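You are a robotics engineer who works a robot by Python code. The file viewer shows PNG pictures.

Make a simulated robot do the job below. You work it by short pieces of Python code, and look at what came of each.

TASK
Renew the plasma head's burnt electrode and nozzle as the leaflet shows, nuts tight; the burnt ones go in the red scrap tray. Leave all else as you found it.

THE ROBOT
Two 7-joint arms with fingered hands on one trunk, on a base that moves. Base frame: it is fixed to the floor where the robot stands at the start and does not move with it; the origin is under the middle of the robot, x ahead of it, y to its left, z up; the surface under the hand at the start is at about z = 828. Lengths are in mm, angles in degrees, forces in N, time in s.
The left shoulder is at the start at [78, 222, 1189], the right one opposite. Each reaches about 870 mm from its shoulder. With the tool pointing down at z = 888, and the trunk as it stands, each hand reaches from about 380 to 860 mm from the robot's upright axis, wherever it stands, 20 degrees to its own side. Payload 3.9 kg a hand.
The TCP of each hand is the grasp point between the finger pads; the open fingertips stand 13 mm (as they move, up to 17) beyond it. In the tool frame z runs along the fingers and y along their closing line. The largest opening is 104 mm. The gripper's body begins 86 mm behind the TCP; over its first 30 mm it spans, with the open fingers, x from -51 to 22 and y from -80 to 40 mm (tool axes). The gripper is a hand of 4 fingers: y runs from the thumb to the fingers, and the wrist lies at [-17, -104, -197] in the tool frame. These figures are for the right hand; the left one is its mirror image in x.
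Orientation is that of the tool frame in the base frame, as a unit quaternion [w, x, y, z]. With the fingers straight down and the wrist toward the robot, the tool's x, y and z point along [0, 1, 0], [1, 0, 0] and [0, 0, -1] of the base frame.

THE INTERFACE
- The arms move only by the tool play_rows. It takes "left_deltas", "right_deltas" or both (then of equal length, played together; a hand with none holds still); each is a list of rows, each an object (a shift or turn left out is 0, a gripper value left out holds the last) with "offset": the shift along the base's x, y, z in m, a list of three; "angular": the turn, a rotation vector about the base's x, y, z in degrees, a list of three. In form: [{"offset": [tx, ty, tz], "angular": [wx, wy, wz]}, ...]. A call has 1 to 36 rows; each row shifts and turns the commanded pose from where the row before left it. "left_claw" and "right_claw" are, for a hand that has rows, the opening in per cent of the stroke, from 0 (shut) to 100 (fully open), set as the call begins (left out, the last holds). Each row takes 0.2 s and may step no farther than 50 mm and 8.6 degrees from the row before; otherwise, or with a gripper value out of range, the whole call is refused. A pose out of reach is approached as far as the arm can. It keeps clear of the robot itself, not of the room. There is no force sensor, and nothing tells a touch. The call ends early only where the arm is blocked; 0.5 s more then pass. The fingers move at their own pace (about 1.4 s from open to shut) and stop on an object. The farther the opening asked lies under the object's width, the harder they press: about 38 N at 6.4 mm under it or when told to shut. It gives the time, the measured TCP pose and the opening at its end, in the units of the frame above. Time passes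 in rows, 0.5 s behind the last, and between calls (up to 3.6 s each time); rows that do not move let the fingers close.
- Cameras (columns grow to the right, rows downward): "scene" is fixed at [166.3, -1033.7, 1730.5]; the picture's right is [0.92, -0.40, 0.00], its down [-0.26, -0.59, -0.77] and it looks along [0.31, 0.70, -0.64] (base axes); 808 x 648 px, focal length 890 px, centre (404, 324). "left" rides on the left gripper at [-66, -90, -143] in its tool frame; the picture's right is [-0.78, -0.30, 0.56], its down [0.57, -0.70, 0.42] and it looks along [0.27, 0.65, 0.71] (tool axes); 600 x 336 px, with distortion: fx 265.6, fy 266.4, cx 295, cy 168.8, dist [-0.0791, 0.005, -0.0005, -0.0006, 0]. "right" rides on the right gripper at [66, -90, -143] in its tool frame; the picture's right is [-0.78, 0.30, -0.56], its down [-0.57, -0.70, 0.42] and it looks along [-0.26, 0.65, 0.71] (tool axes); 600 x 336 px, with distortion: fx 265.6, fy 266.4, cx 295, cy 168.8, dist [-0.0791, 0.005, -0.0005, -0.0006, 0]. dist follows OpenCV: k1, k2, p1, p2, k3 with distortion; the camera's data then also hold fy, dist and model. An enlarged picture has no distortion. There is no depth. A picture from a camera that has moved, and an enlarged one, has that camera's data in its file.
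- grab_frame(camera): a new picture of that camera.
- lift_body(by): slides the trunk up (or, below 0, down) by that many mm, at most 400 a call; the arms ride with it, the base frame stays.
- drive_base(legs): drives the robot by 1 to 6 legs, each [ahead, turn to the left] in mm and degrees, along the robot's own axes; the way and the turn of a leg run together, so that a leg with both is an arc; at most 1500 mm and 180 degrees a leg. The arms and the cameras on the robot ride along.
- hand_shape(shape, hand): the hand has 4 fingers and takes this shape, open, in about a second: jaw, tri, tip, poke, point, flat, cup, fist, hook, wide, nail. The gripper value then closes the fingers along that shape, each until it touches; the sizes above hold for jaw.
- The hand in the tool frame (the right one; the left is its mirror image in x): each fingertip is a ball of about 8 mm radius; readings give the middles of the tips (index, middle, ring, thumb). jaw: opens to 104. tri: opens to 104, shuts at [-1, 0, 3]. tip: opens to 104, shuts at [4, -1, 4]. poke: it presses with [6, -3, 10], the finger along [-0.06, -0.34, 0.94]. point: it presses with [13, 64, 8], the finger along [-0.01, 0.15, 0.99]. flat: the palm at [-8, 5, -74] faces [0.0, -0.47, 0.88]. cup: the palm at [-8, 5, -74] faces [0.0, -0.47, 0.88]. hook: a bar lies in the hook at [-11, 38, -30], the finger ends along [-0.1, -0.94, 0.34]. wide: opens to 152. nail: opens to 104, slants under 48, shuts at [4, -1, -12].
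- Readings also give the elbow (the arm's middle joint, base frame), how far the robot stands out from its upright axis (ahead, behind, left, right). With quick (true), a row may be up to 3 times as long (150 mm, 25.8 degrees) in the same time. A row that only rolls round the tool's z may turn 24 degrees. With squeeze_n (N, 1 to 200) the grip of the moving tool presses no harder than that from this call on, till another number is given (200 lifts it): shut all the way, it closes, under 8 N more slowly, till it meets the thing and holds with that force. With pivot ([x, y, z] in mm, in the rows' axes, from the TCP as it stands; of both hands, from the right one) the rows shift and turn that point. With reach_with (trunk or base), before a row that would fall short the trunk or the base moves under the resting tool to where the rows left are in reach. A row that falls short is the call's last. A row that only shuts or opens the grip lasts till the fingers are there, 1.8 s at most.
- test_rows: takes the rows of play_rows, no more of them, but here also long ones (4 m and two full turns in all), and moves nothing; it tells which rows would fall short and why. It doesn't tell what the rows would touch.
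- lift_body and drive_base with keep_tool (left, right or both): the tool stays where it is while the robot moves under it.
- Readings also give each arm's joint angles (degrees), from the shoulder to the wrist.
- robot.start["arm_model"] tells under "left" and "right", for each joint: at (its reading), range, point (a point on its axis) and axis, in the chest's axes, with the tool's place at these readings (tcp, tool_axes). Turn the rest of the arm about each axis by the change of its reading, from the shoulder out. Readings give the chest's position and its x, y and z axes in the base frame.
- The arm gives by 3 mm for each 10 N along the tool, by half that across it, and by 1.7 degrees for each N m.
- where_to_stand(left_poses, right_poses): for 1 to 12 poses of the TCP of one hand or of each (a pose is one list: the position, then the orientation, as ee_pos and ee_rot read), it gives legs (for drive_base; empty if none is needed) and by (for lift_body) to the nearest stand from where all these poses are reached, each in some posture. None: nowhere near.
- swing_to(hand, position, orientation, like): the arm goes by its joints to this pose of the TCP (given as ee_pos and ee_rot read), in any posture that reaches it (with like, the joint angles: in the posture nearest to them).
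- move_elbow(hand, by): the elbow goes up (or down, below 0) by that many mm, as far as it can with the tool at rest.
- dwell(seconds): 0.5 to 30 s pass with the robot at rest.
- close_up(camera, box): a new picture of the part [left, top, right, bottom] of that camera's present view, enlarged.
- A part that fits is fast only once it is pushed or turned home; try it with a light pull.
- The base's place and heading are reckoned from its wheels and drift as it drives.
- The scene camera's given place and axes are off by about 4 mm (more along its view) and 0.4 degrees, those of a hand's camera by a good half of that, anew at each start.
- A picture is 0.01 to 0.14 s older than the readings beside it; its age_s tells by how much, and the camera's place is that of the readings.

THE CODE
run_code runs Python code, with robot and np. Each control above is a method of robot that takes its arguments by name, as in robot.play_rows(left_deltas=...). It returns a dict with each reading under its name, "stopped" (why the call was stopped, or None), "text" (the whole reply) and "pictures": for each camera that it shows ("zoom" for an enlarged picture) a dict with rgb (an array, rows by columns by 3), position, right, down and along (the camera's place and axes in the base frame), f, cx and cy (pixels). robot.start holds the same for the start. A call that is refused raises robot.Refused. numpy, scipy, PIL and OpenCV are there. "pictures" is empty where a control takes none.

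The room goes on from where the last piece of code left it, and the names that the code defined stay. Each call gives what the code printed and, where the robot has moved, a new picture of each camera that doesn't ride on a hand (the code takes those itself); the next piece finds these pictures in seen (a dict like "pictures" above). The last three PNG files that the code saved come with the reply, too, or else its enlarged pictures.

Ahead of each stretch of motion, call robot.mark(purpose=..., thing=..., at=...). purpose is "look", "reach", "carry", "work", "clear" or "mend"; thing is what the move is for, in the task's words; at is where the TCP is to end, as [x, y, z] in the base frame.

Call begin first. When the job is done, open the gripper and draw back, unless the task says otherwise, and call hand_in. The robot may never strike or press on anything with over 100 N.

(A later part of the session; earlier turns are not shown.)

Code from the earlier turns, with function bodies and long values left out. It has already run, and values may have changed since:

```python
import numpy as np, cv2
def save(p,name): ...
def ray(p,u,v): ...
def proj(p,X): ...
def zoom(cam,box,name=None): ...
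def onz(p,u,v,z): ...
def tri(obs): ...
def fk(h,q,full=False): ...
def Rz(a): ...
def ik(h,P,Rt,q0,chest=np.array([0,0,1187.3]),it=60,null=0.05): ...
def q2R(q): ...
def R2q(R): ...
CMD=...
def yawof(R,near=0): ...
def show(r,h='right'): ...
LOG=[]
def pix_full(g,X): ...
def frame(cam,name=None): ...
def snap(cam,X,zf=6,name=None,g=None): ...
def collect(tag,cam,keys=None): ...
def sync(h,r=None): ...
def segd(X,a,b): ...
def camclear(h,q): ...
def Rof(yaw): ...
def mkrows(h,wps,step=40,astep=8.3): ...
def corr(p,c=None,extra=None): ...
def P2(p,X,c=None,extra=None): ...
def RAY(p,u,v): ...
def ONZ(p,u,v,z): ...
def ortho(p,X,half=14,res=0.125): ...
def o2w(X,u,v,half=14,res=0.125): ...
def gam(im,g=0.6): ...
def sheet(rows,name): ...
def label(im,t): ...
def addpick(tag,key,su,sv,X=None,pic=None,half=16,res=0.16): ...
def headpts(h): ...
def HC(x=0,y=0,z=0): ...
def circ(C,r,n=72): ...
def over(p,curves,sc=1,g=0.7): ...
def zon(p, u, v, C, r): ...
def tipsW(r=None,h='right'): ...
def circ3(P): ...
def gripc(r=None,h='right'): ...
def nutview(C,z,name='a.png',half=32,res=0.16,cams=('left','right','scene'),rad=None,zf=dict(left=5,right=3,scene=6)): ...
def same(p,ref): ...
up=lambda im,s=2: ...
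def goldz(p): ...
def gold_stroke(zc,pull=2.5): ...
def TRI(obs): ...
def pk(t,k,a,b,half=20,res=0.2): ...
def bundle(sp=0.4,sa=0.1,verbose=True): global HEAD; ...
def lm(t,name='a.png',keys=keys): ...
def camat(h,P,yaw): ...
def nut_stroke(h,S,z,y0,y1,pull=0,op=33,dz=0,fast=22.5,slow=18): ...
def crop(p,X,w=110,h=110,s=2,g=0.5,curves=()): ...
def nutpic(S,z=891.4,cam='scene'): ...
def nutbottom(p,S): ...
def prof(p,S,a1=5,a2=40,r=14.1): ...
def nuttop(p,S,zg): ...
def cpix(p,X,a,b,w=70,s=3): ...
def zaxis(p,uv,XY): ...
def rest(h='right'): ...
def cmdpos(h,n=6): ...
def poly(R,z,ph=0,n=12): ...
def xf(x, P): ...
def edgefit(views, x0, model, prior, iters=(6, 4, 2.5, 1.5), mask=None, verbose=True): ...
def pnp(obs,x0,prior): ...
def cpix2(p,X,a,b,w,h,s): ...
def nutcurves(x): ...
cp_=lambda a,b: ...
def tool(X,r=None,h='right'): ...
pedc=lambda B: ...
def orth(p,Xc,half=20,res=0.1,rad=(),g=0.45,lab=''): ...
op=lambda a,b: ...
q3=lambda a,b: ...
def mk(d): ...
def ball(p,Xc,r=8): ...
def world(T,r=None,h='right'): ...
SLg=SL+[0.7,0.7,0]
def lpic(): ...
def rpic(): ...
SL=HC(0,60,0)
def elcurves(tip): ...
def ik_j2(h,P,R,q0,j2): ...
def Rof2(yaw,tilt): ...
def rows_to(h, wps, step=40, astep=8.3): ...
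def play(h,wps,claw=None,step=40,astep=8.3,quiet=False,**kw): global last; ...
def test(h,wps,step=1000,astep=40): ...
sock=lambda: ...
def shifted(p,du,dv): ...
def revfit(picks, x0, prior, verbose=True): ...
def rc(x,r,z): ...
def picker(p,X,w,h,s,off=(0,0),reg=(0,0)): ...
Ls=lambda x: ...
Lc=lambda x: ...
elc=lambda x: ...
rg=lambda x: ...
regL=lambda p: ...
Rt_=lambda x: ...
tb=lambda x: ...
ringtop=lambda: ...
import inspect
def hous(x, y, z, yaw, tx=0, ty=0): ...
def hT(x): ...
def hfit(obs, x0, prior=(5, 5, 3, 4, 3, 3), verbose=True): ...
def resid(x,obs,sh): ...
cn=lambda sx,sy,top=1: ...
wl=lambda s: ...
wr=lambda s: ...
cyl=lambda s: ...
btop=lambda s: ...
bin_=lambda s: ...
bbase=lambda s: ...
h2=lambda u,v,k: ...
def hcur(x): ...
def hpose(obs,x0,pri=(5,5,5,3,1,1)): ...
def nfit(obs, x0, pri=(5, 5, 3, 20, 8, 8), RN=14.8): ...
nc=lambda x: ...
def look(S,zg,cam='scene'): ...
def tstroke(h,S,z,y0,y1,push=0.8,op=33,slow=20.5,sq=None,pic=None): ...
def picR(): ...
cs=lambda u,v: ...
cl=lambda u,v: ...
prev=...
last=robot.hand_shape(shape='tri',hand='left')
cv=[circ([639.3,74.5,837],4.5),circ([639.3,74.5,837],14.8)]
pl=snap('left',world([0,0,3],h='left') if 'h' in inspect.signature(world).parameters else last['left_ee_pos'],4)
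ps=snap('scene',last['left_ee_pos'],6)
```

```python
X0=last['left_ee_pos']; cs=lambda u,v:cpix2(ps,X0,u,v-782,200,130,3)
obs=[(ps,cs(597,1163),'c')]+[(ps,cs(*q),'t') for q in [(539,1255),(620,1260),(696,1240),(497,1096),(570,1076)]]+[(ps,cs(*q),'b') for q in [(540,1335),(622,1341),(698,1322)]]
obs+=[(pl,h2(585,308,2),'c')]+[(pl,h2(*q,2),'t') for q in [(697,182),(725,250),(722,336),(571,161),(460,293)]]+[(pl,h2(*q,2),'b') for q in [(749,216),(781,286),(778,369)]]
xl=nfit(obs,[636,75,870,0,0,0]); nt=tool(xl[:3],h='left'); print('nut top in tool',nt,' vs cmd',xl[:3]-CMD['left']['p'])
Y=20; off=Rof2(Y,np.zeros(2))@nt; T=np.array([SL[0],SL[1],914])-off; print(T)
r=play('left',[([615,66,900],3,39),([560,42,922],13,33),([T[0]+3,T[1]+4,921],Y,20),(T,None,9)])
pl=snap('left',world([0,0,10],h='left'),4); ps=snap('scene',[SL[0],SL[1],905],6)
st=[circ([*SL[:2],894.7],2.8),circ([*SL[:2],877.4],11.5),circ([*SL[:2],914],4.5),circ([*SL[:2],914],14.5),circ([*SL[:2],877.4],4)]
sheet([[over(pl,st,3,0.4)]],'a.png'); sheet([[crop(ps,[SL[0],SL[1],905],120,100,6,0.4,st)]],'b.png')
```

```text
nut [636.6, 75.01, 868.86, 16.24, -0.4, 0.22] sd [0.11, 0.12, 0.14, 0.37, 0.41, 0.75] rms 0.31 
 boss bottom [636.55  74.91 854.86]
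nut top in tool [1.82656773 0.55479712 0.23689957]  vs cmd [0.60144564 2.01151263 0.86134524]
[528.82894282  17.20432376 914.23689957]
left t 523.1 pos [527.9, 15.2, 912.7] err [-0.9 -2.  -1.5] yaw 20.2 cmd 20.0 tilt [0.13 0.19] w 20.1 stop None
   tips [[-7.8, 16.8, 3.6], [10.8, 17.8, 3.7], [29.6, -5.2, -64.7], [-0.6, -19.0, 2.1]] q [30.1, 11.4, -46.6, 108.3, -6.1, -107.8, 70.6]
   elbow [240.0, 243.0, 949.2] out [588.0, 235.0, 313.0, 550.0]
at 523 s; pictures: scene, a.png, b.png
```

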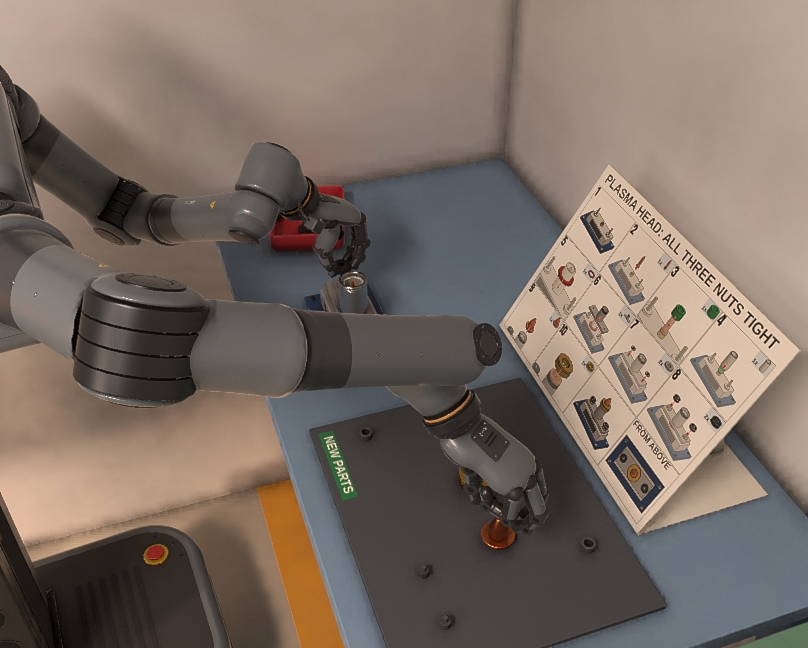

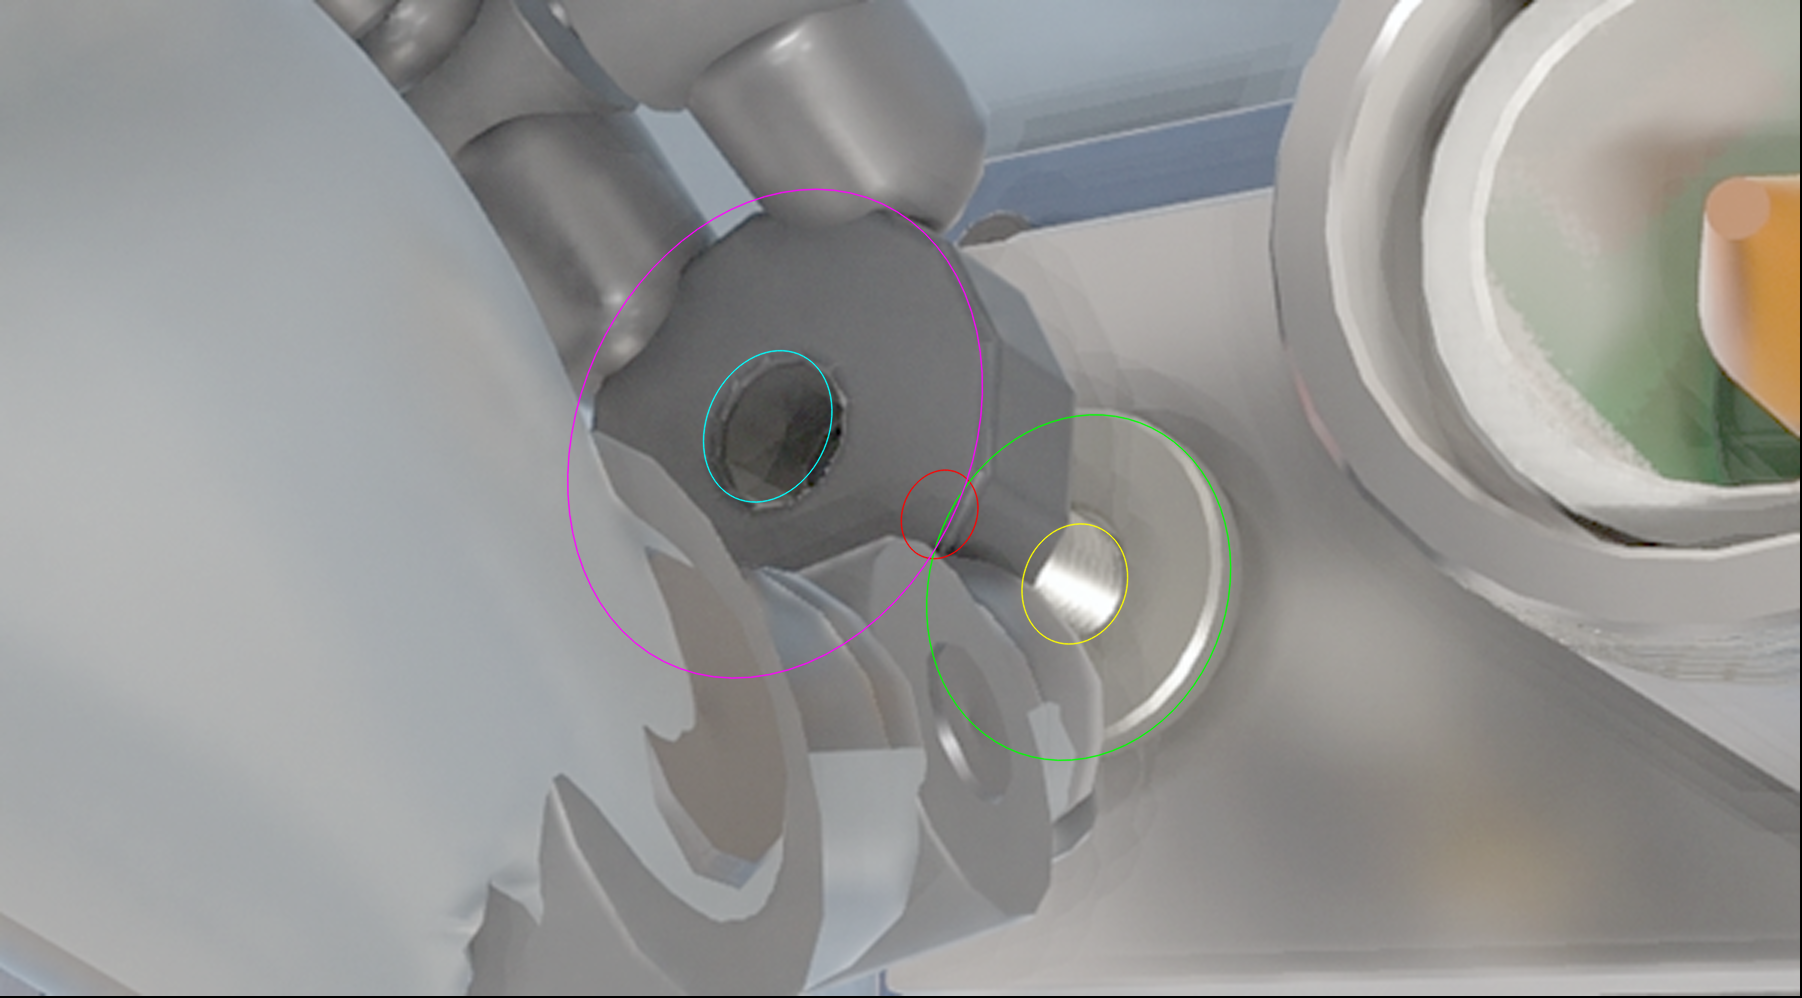

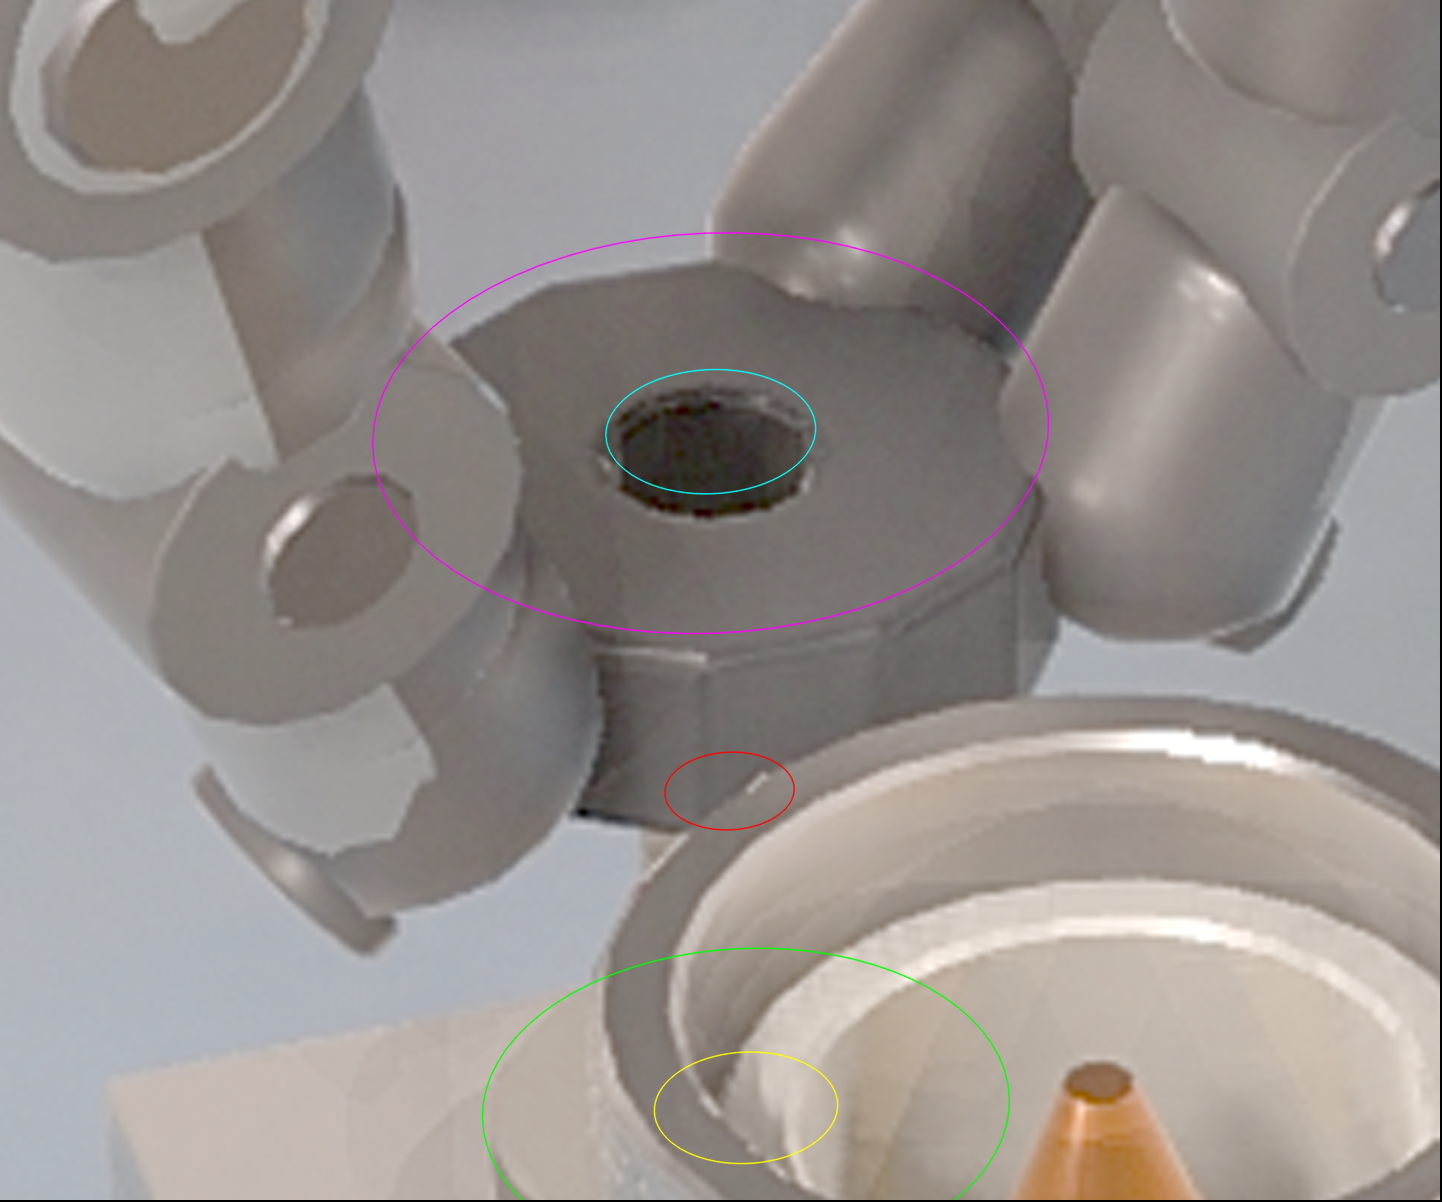

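```python
X0=[SL[0],SL[1],905]; cs=lambda u,v:cpix2(ps,X0,u,v,120,100,6); qL=shifted(pl,-3/3,-7/3)
obs=[(ps,cs(712,455),'c')]+[(ps,cs(*q),'t') for q in [(705,668),(876,645),(1015,565),(545,285),(716,260)]]
obs+=[(qL,h2(781,432,3),'c')]+[(qL,h2(*q,3),'t') for q in [(955,240),(996,343),(992,475),(762,211),(592,408)]]+[(qL,h2(*q,3),'b') for q in [(1027,293),(1075,394),(1071,515)]]
xl=nfit(obs,[SL[0],SL[1],913,0,0,0]); print(SL, tool(xl[:3],h='left'))
```

```text
nut [528.48, 18.73, 913.1, 8.37, 0.71, 1.84] sd [0.1, 0.17, 0.19, 0.29, 0.34, 0.57] rms 0.22 
 boss bottom [528.03  18.91 899.1 ]
[528.72555862  19.11048777   0.        ] [ 3.11496366  1.76805804 -0.3835653 ]
at 523 s; pictures: none, as the robot has not moved
```

```python
p=CMD['left']['p'].copy()
r=play('left',[(p+[0.4,0.3,-3.5],None,3.6),(p+[0.4,0.3,-9],None,1.5),(p+[0.4,0.3,-17.5],None,2.9)]); gripc(h='left')
pl=snap('left',world([0,0,5],h='left'),4); ps=snap('scene',[SL[0],SL[1],900],6)
x=np.array([SL[0],SL[1],896.5,xl[3],0,0])
sheet([[over(pl,nc(x),3,0.4)[100:900,450:1400],crop(ps,[SL[0],SL[1],896],80,70,6,0.4,nc(x))]],'a.png')
```

```text
left t 525.0 pos [529.2, 15.8, 895.9] err [-0.  -1.7 -0.8] yaw 20.1 cmd 20.0 tilt [0.13 0.19] w 20.1 stop None
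   tips [[-7.8, 16.8, 3.6], [10.5, 17.5, 3.2], [29.6, -5.2, -64.7], [-0.3, -19.1, 3.0]] q [28.7, 11.9, -47.4, 107.2, -6.8, -105.4, 71.3]
   elbow [235.0, 247.8, 945.9] out [587.0, 235.0, 315.0, 550.0]
grip centre tool [2.  0.1] R-8 11.4 world [528.6  17.7] z [892.3 892.8 892.8]
at 525 s; pictures: scene, a.png
```

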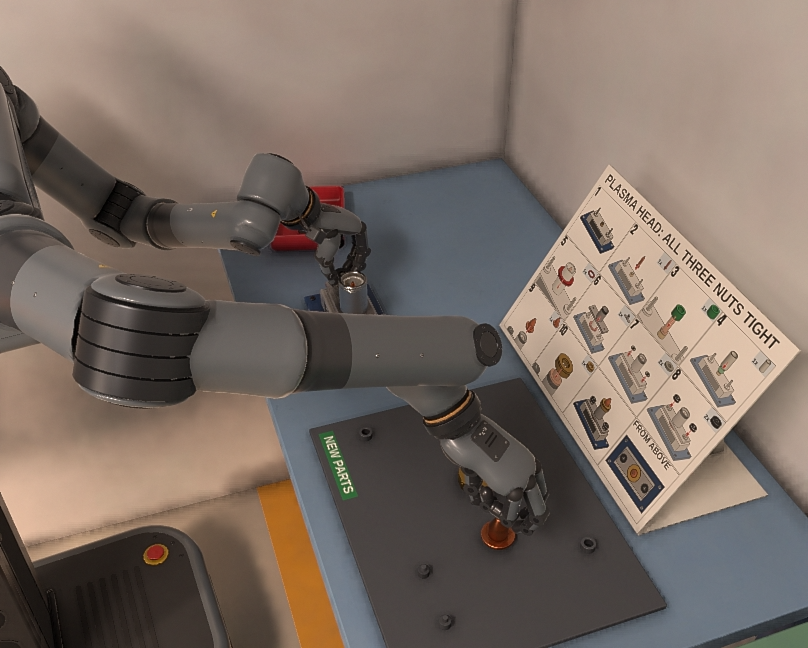

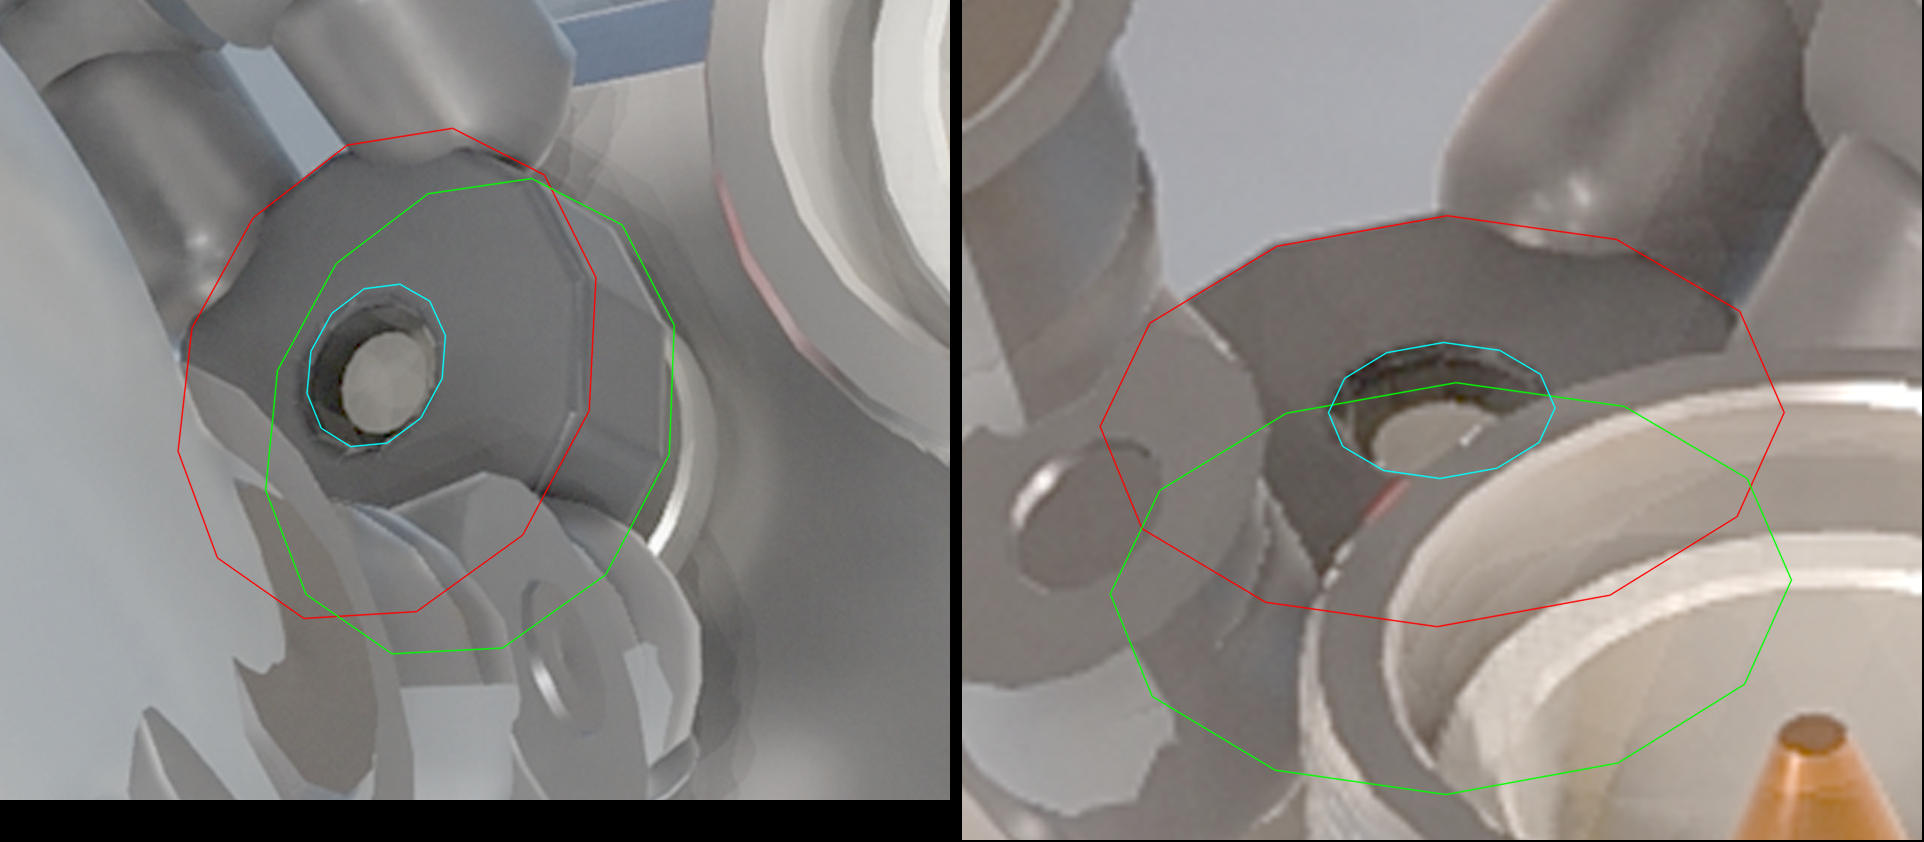

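```python
robot.mark(purpose='work',thing='left thumb nut',at=[SLg[0],SLg[1],890])
p=CMD['left']['p'].copy()
r=play('left',[([p[0],p[1]+0.5,p[2]-1.0],12),(None,-43,40,17)]); gripc(h='left')
NL=[]
def picL():
    NL.append((snap('scene',[SL[0],SL[1],895],6),snap('left',[SL[0],SL[1],892],5)))
for i in range(4):
    r=tstroke('left',SLg,895.2-0.3*i,47,-43,push=0.8 if i<2 else 0,pic=picL,sq=20 if i<2 else 200); print('   out',r['stands out'][2]); assert r['stands out'][2]<425
x=np.array([SL[0],SL[1],896.5,xl[3],0,0])
sheet([[crop(q[0],[SL[0],SL[1],896],60,50,4,0.4,nc(x)[:1]) for q in NL],[crop(q[1],[SL[0],SL[1],894],120,110,2,0.4,[]) for q in NL]],'a.png')
```

```text
left t 526.4 pos [527.3, 17.8, 895.4] err [-1.9 -0.2 -0.3] yaw -43.0 cmd -43.0 tilt [0.11 0.05] w 20.1 stop None
   tips [[-7.8, 16.8, 3.6], [10.8, 17.3, 3.1], [29.6, -5.2, -64.7], [-1.8, -19.1, 2.9]] q [28.5, 31.4, -40.5, 117.4, 34.7, -76.1, 17.6]
   elbow [236.6, 340.0, 972.9] out [587.0, 235.0, 418.0, 550.0]
grip centre tool [ 2. -0.] R-8 11.4 world [528.6  19.2] z [891.8 892.3 892.5]
t 531.3 err [-0.  -2.3 -0.8] yaw -43.1 w 19.3 grip centre tool [-2.  -0.3] R-8 11.8 world [527.7  16.5] z [890.2 889.7 890.6]
   out 404.0
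t 536.9 err [ 0.5 -0.7 -0.1] yaw -43.1 w 18.6 grip centre tool [-0.9 -0.6] R-8 11.3 world [528.7  19.1] z [890.9 890.5 891.4]
   out 405.0
t 542.6 err [-0.2 -0.1 -1.6] yaw -43.0 w 16.0 grip centre tool [-1.6  0.3] R-8 11.0 world [528.2  18.5] z [889.7 890.1 890.8]
   out 404.0
t 547.9 err [-0.8 -0.8 -0.8] yaw -43.1 w 18.0 grip centre tool [0.3 0.5] R-8 10.5 world [529.1  19.1] z [889.7 891.2 891.7]
   out 404.0
at 548 s; pictures: scene, a.png
```

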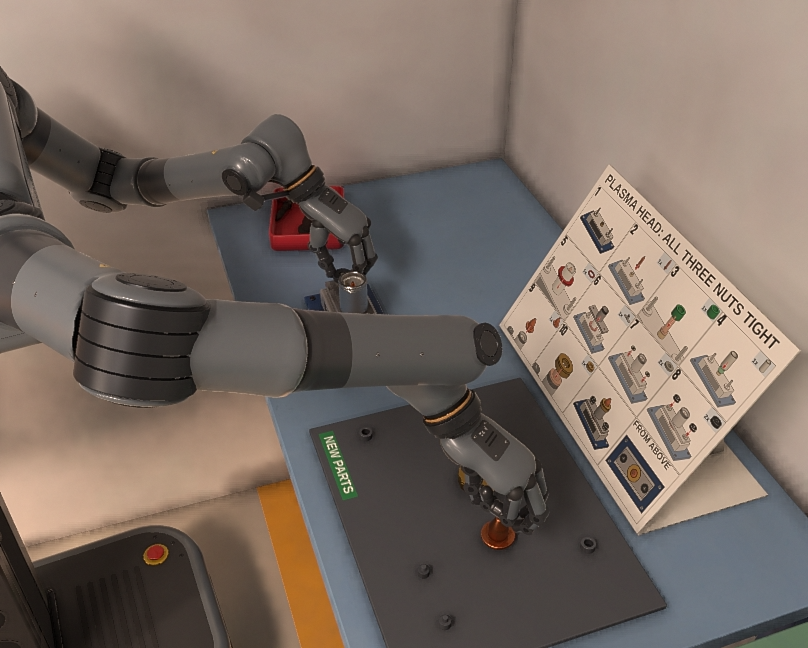

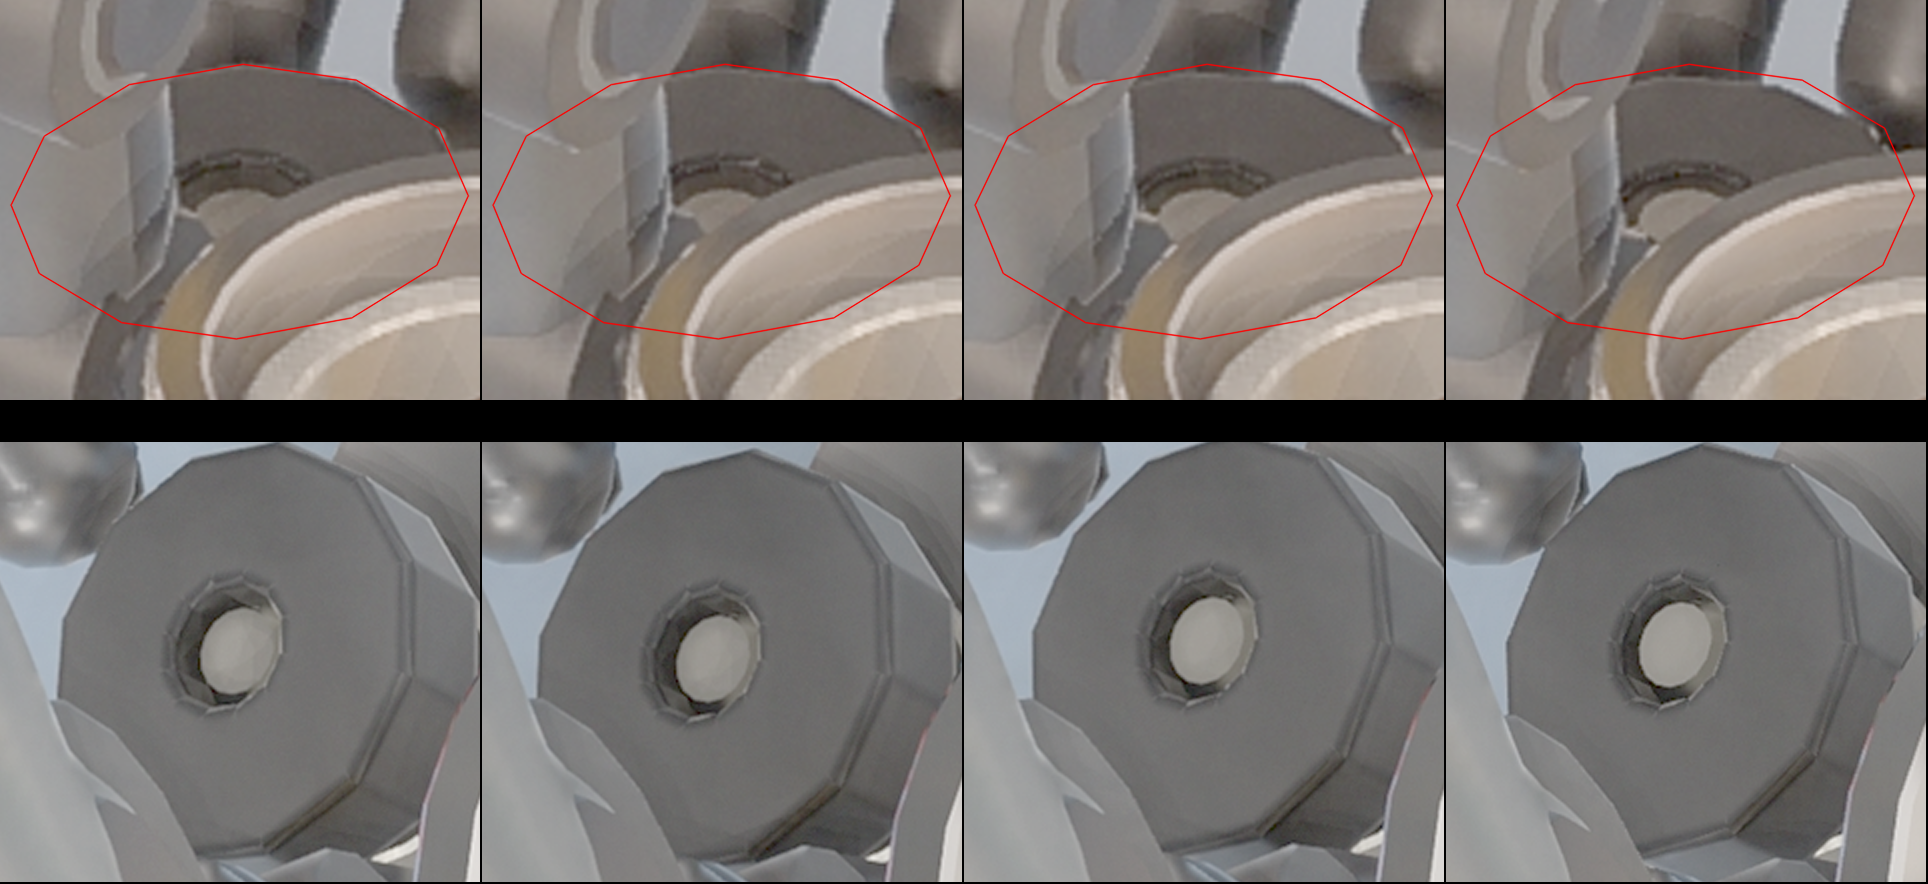

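```python
NL=[]
for i in range(12):
    r=tstroke('left',SLg,max(894.0-0.31*i,890.5),47,-43,push=0,pic=picL if i%3==2 else None); assert r['stands out'][2]<425
    if abs(yawof(q2R(r['left_ee_rot']),-43)+43)>1.0: print('resistance',i); break
x=np.array([SL[0],SL[1],891.3,xl[3],0,0])
sheet([[crop(q[0],[SL[0],SL[1],896],60,50,4,0.4,nc(x)[:1]) for q in NL],[crop(q[1],[SL[0],SL[1],892],120,110,2,0.4,[]) for q in NL]],'a.png'); print(r['stands out'])
```

```text
t 553.2 err [-0.7 -0.9 -2.1] yaw -43.1 w 17.1 grip centre tool [-0.5 -0.2] R-8 10.5 world [528.1  18.8] z [888.3 888.3 889.5]
t 558.1 err [-1.7  0.3 -0.3] yaw -43.1 w 17.3 grip centre tool [-1.6  0.8] R-8 10.5 world [527.1  18.6] z [889.4 891.4 891.6]
t 562.8 err [-1.7 -2.1 -0.1] yaw -43.1 w 16.3 grip centre tool [ 1.1 -0.3] R-8 10.6 world [528.1  18.9] z [888.8 890.3 891.1]
t 567.6 err [-3.  -1.3 -2.4] yaw -43.3 w 17.1 grip centre tool [2.6 0.6] R-8 11.1 world [528.5  20.2] z [886.4 887.7 888.6]
t 572.6 err [ 0.5 -1.6 -1.3] yaw -43.4 w 13.7 grip centre tool [-0.3 -1.3] R-8 10.8 world [528.6  19. ] z [887.9 888.3 890.1]
t 578.1 err [-1.7 -0.2 -1.1] yaw -43.2 w 16.5 grip centre tool [-0.   0.2] R-8 10.7 world [527.8  19.6] z [886.8 888.5 889.3]
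t 582.9 err [-0.1 -0.5 -2.4] yaw -43.0 w 15.1 grip centre tool [-1.9 -0.6] R-8 11.1 world [527.5  18.5] z [884.6 886.8 887.6]
t 588.2 err [-0.3 -0.1 -2.8] yaw -43.2 w 14.2 grip centre tool [0.3 0.6] R-8 11.1 world [529.6  19.7] z [884.3 885.2 885.7]
t 593.8 err [ 0.3 -0.3 -2. ] yaw -43.1 w 13.9 grip centre tool [-1.7 -0.1] R-8 11.1 world [528.4  18.5] z [884.6 886.1 887.7]
t 599.4 err [-0.7 -1.2 -1. ] yaw -43.1 w 16.2 grip centre tool [-1.2 -0.1] R-8 10.7 world [527.7  18. ] z [886.3 886.  888.2]
t 604.2 err [-0.5 -2.  -2. ] yaw -43.1 w 16.9 grip centre tool [1.3 0.4] R-8 11.0 world [530.   18.7] z [885.3 885.9 887.7]
t 609.2 err [-0.4 -2.2 -1.5] yaw -43.5 w 17.1 grip centre tool [ 2.3 -1.1] R-8 11.3 world [529.7  20.2] z [885.7 884.8 886.8]
[588.0, 235.0, 404.0, 550.0]
at 609 s; pictures: scene, a.png
```

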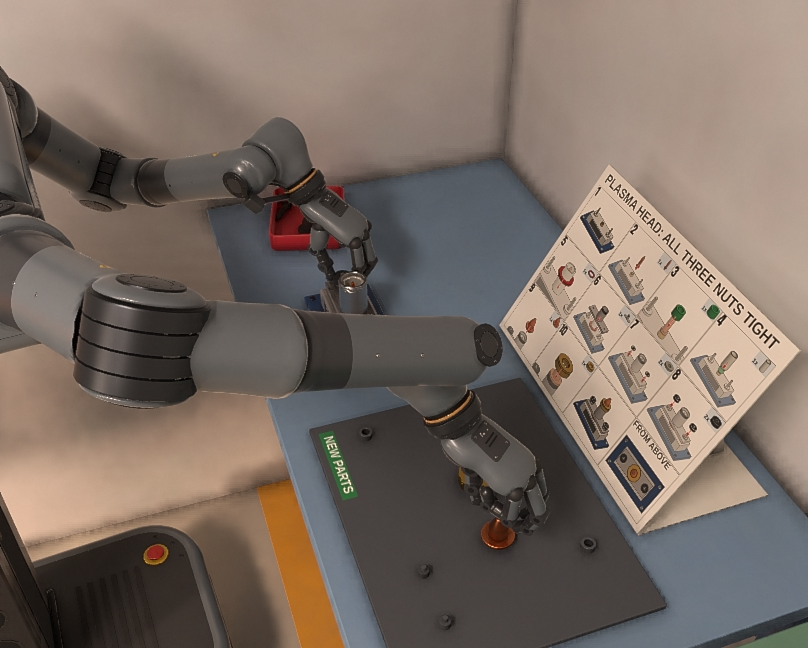

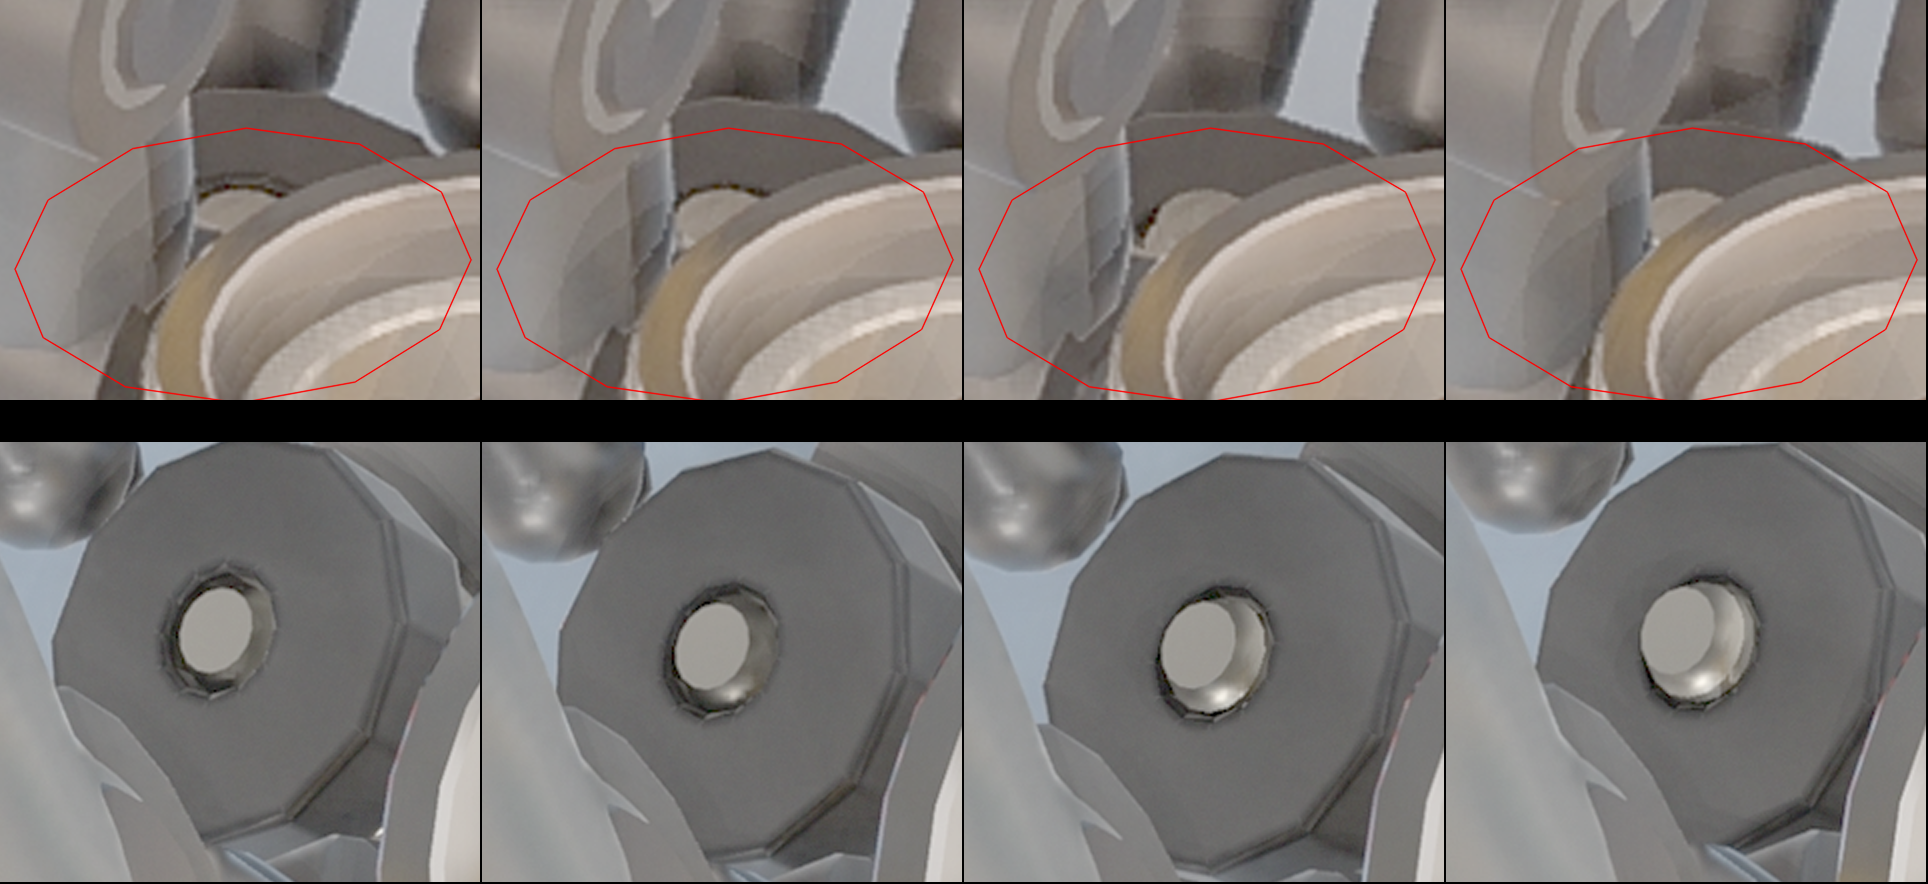

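```python
NL=NL[-1:]
for i in range(3):
    r=tstroke('left',SLg,891,47,-43,push=0,pic=picL,slow=13); assert r['stands out'][2]<425
    T=np.array(r['left_fingertips']); e=np.array(r['left_ee_pos'])-CMD['left']['p']; print('   ',T[[0,1,3]].tolist())
    if yawof(q2R(r['left_ee_rot']),-43)+43>0.8 or np.hypot(*e[:2])>4.5 or abs(T[3,0])>5: print('resistance',i); break
sheet([[crop(q[0],[SL[0],SL[1],896],60,50,4,0.4,nc(x)[:1]) for q in NL],[crop(q[1],[SL[0],SL[1],892],120,110,2,0.4,[]) for q in NL]],'a.png'); print(r['stands out'])
```

```text
t 615.4 err [-0.7  1.5 -1.9] yaw -42.6 w 18.1 grip centre tool [-0.7 -0.6] R-8 11.1 world [527.7  21.4] z [887.  886.1 887.1]
    [[-8.7, 16.8, 2.2], [11.2, 14.4, 3.0], [-4.5, -19.3, 1.9]]
t 621.6 err [ 1.5  4.5 -3.8] yaw -41.8 w 14.9 grip centre tool [-6.4 -0. ] R-8 10.5 world [526.5  19.8] z [883.1 885.1 885.1]
    [[-7.5, 18.4, 4.1], [10.6, 7.2, 2.1], [-11.4, -17.8, 2.0]]
resistance 1
[589.0, 235.0, 412.0, 548.0]
at 622 s; pictures: scene, a.png
```

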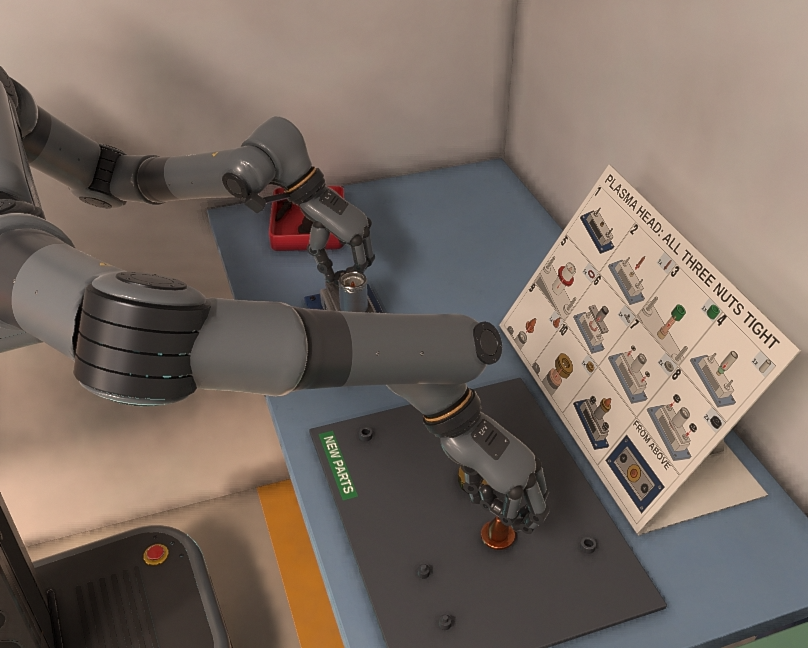

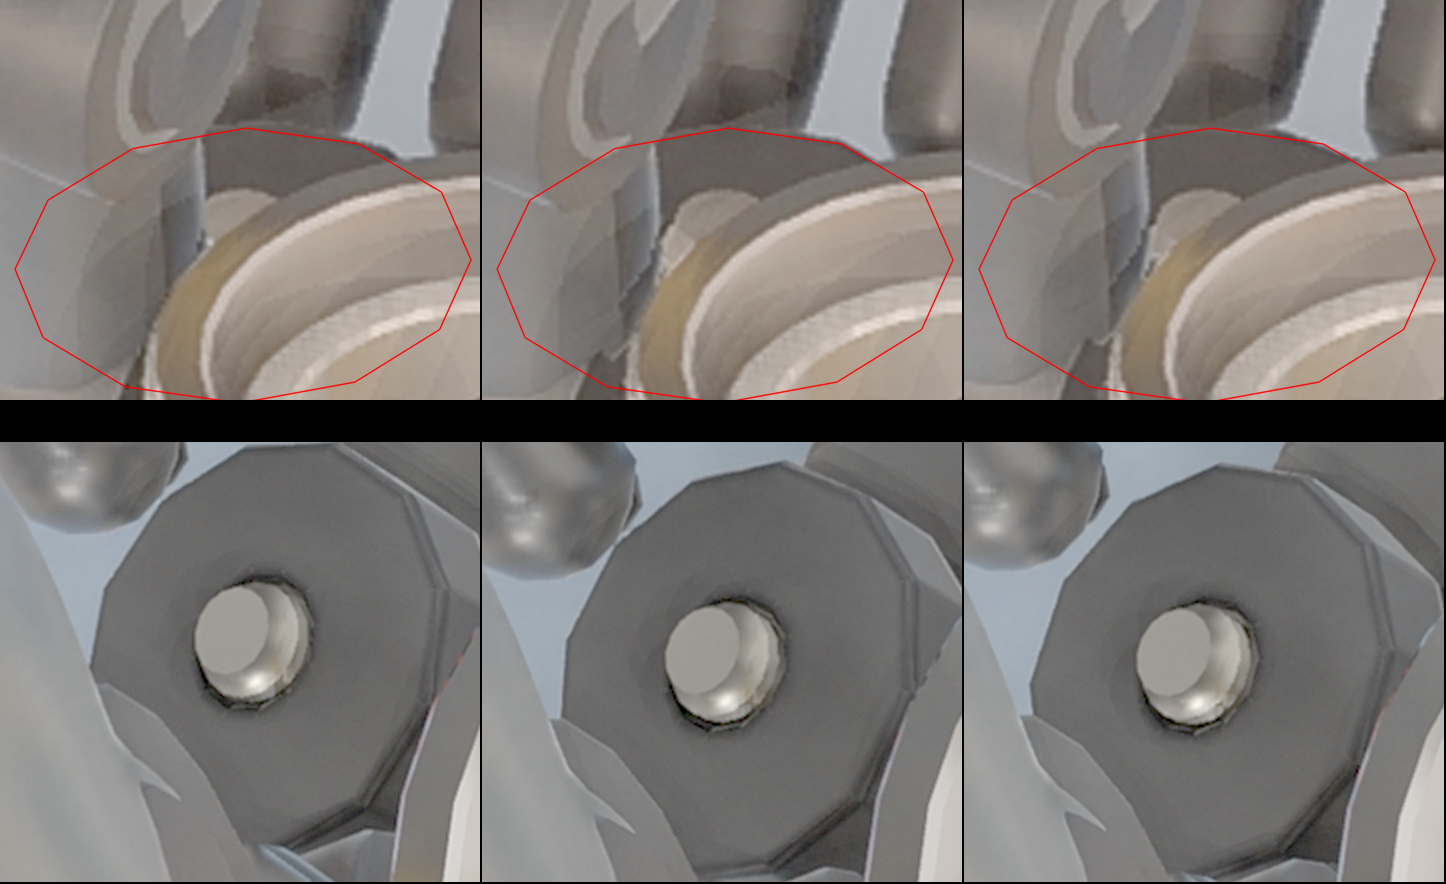

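```python
print(robot.start['left_ee_pos'],robot.start['left_ee_rot'],robot.start.get('left_elbow'),robot.start.get('stands out'),robot.start.get('left_joint angles'))
for l in LOG:
    if l['t']<75: print(l['t'],l['left_ee_pos'],round(yawof(q2R(l['left_ee_rot']),0)),l['stands out'],'| R',l['right_ee_pos'],round(yawof(q2R(l['right_ee_rot']),-140)),l['right_elbow'],l['right_joint angles'],l['right_grip_width'])
prev=None
for l in LOG:
    p=np.array(l['left_ee_pos']); y=yawof(q2R(l['left_ee_rot']),0)
    if (prev is None or np.linalg.norm(p-prev[0])>8 or abs(y-prev[1])>10) and (75<l['t']<180 or 280<l['t']<380): print(l['t'],p,round(y),l['left_elbow'],l['stands out'][2],l['left_joint angles'],l['stopped'])
    prev=(p,y)
```

```text
[483.6, 144.6, 1021.4] [0.0, 0.707, 0.707, 0.0] [217.3, 308.7, 949.1] [620.0, 235.0, 381.0, 564.0] [22.9, 21.8, -22.1, 136.7, 12.1, -115.0, 38.6]
2.7 [470.9, 237.5, 1026.4] -25 [598.0, 235.0, 439.0, 520.0] | R [538.8, -213.8, 1072.4] -40 [270.0, -446.0, 1210.9] [66.4, 70.7, -43.9, 110.9, -121.5, 105.6, -95.6] 78.2
6.2 [471.7, 238.0, 1024.9] -24 [652.0, 235.0, 405.0, 339.0] | R [526.1, -83.8, 1042.0] -115 [361.9, -258.1, 1297.3] [105.2, 36.7, -97.5, 70.3, -74.8, 115.0, -16.6] 78.2
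8.6 [471.8, 238.0, 1024.7] -24 [706.0, 235.0, 405.0, 362.0] | R [526.4, -55.1, 1015.6] -195 [365.1, -283.4, 1267.0] [99.0, 38.7, -105.1, 61.0, -35.2, 98.4, 48.3] 78.2
11.6 [471.9, 238.3, 1024.6] -24 [583.0, 235.0, 405.0, 466.0] | R [522.8, -39.3, 972.5] -290 [303.9, -386.3, 1311.4] [105.6, 63.7, -118.9, 101.9, -37.1, 27.0, 130.6] 67.3
12.4 [471.6, 238.2, 1024.8] -24 [580.0, 235.0, 405.0, 462.0] | R [523.7, -39.0, 929.6] -290 [314.4, -380.6, 1288.8] [100.3, 61.0, -118.9, 100.3, -37.5, 23.0, 128.1] 67.3
13.9 [471.7, 237.9, 1024.8] -24 [580.0, 235.0, 405.0, 462.0] | R [523.6, -39.4, 929.4] -290 [314.4, -380.6, 1288.8] [100.3, 61.0, -119.0, 100.4, -37.6, 23.0, 128.1] 41.8
15.5 [471.2, 237.9, 1025.0] -24 [648.0, 235.0, 405.0, 434.0] | R [522.0, -40.7, 929.5] -245 [343.0, -352.0, 1235.5] [89.1, 51.5, -104.9, 80.1, -32.1, 59.3, 84.3] 34.8
22.1 [471.7, 238.1, 1024.6] -24 [591.0, 235.0, 405.0, 387.0] | R [524.6, -39.4, 931.2] 10 [327.8, -312.5, 1349.6] [116.0, 49.9, -118.9, 109.3, -112.8, 41.7, -92.9] 34.9
22.6 [473.2, 238.5, 1024.9] -24 [591.0, 235.0, 405.0, 388.0] | R [524.7, -39.6, 931.6] 10 [325.0, -315.2, 1353.6] [116.1, 50.2, -118.9, 109.4, -112.6, 41.8, -93.1] 34.8
27.8 [472.8, 238.3, 1025.2] -24 [580.0, 235.0, 405.0, 462.0] | R [524.2, -40.1, 930.2] -290 [314.0, -380.9, 1293.9] [100.9, 61.1, -119.2, 100.5, -37.9, 23.0, 128.6] 67.1
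33.7 [472.3, 238.4, 1025.9] -24 [591.0, 235.0, 405.0, 392.0] | R [524.1, -40.0, 932.8] 10 [325.1, -318.7, 1348.7] [115.3, 50.7, -117.8, 109.8, -113.4, 42.6, -93.3] 34.2
38.2 [472.0, 238.2, 1024.8] -24 [583.0, 235.0, 406.0, 466.0] | R [523.6, -38.7, 931.1] -290 [313.7, -387.5, 1286.5] [98.4, 61.8, -115.9, 100.0, -42.2, 24.4, 131.9] 69.1
43.9 [471.9, 238.3, 1024.4] -24 [591.0, 235.0, 406.0, 398.0] | R [524.1, -39.2, 935.5] 10 [325.0, -324.5, 1345.6] [114.4, 52.1, -116.1, 110.0, -112.9, 43.7, -95.0] 34.1
48.6 [472.3, 239.0, 1026.1] -24 [586.0, 235.0, 405.0, 470.0] | R [524.3, -40.5, 931.8] -290 [314.9, -389.6, 1281.1] [97.1, 62.3, -113.9, 99.7, -44.3, 25.4, 133.0] 67.5
54.6 [472.4, 239.5, 1025.9] -24 [590.0, 235.0, 406.0, 402.0] | R [523.1, -39.9, 935.9] 10 [324.3, -325.4, 1344.9] [113.5, 52.6, -115.1, 110.3, -113.3, 44.6, -95.2] 34.6
56.9 [472.3, 239.1, 1025.9] -24 [592.0, 235.0, 406.0, 418.0] | R [524.5, -39.1, 991.2] 10 [303.5, -345.3, 1360.5] [118.2, 57.6, -112.9, 111.0, -103.8, 47.0, -104.1] 34.7
60.2 [471.9, 237.5, 1025.7] -24 [624.0, 235.0, 405.0, 546.0] | R [559.5, -384.6, 842.7] 0 [209.1, -475.0, 1262.4] [87.6, 88.3, -121.2, 93.0, -96.6, 16.5, -148.3] 34.7
60.9 [471.5, 238.8, 1025.6] -24 [624.0, 235.0, 406.0, 544.0] | R [559.4, -384.2, 841.3] 0 [208.3, -476.2, 1261.9] [87.1, 87.8, -121.2, 92.5, -97.0, 15.8, -147.8] 34.5
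63.8 [471.2, 236.9, 1025.8] -24 [603.0, 235.0, 405.0, 532.0] | R [538.5, -262.4, 941.8] -25 [230.0, -452.8, 1304.1] [103.0, 83.0, -112.1, 114.3, -117.9, 58.3, -91.7] 65.6
67.1 [524.9, -38.8, 992.0] -25 [603.0, 235.0, 326.0, 531.0] | R [538.5, -261.9, 941.6] -25 [230.0, -452.8, 1304.1] [103.0, 83.1, -112.1, 114.3, -117.8, 58.2, -91.9] 65.6
68.0 [522.5, -39.5, 943.3] -25 [603.0, 235.0, 335.0, 531.0] | R [538.6, -262.3, 941.5] -25 [230.0, -452.8, 1304.1] [103.0, 83.1, -112.1, 114.3, -117.8, 58.2, -91.9] 65.6
70.1 [522.7, -39.5, 943.8] -25 [603.0, 235.0, 335.0, 531.0] | R [538.6, -262.1, 941.5] -25 [230.0, -452.8, 1304.1] [103.0, 83.1, -112.1, 114.3, -117.8, 58.2, -91.9] 65.6
73.4 [545.7, 222.2, 924.3] 2 [603.0, 235.0, 440.0, 531.0] | R [538.6, -262.1, 941.5] -25 [230.0, -452.8, 1304.1] [103.0, 83.1, -112.1, 114.3, -117.8, 58.2, -91.9] 65.6
75.2 [544.4 250.1 886.4] 2 [137.2, 301.5, 915.3] 364.0 [7.1, 16.7, -8.4, 119.2, 7.6, -87.1, 19.0] None
76.1 [547.5 250.2 849.9] 2 [127.1, 298.3, 910.1] 362.0 [4.5, 16.2, -10.1, 115.6, 5.7, -81.1, 19.2] None
78.1 [546.6 245.9 896.6] 2 [142.8, 299.6, 915.8] 362.0 [8.1, 16.5, -8.9, 119.8, 6.9, -88.6, 19.5] None
79.3 [533.2 162.3 963.2] -18 [190.3, 288.3, 929.0] 356.0 [17.1, 16.0, -12.9, 125.9, 18.1, -99.0, 11.4] None
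321.2 [522.6 -42.5 945.8] -25 [259.7, 263.0, 965.5] 333.0 [33.8, 15.6, -43.8, 114.5, 15.9, -92.1, 37.1] None
322.3 [523.8 -40.  904.2] -25 [247.3, 270.2, 954.1] 338.0 [30.1, 16.8, -46.2, 112.1, 13.4, -86.1, 37.0] None
325.7 [524.4 -41.7 920.3] -25 [248.5, 268.6, 956.7] 335.0 [31.5, 16.3, -45.1, 113.0, 14.3, -88.4, 36.9] None
326.5 [525.1 -32.7 956.7] -25 [260.1, 264.1, 966.0] 336.0 [33.9, 16.2, -41.8, 115.7, 17.2, -93.3, 35.8] None
329.5 [549.3 298.3 868.6] 15 [131.7, 286.5, 910.8] 353.0 [6.1, 13.8, -4.0, 115.0, 0.2, -85.2, 23.9] None
331.8 [550.  294.5 915.4] 15 [157.9, 288.6, 916.8] 351.0 [10.8, 14.4, -2.8, 118.2, 1.5, -93.1, 23.5] None
334.9 [533.6 290.5 881.4] 15 [125.6, 284.6, 905.1] 346.0 [4.9, 13.2, -4.7, 119.1, -0.7, -88.3, 24.1] None
339.6 [537.4 287.  915.7] 15 [148.0, 284.9, 912.6] 346.0 [8.6, 13.4, -4.1, 121.4, -0.1, -94.2, 24.0] None
342.8 [545.2 158.1 948.9] -10 [191.9, 364.3, 961.1] 438.0 [19.2, 33.0, -22.9, 125.5, 22.9, -90.6, 32.6] None
at 622 s; pictures: none, as the robot has not moved
```

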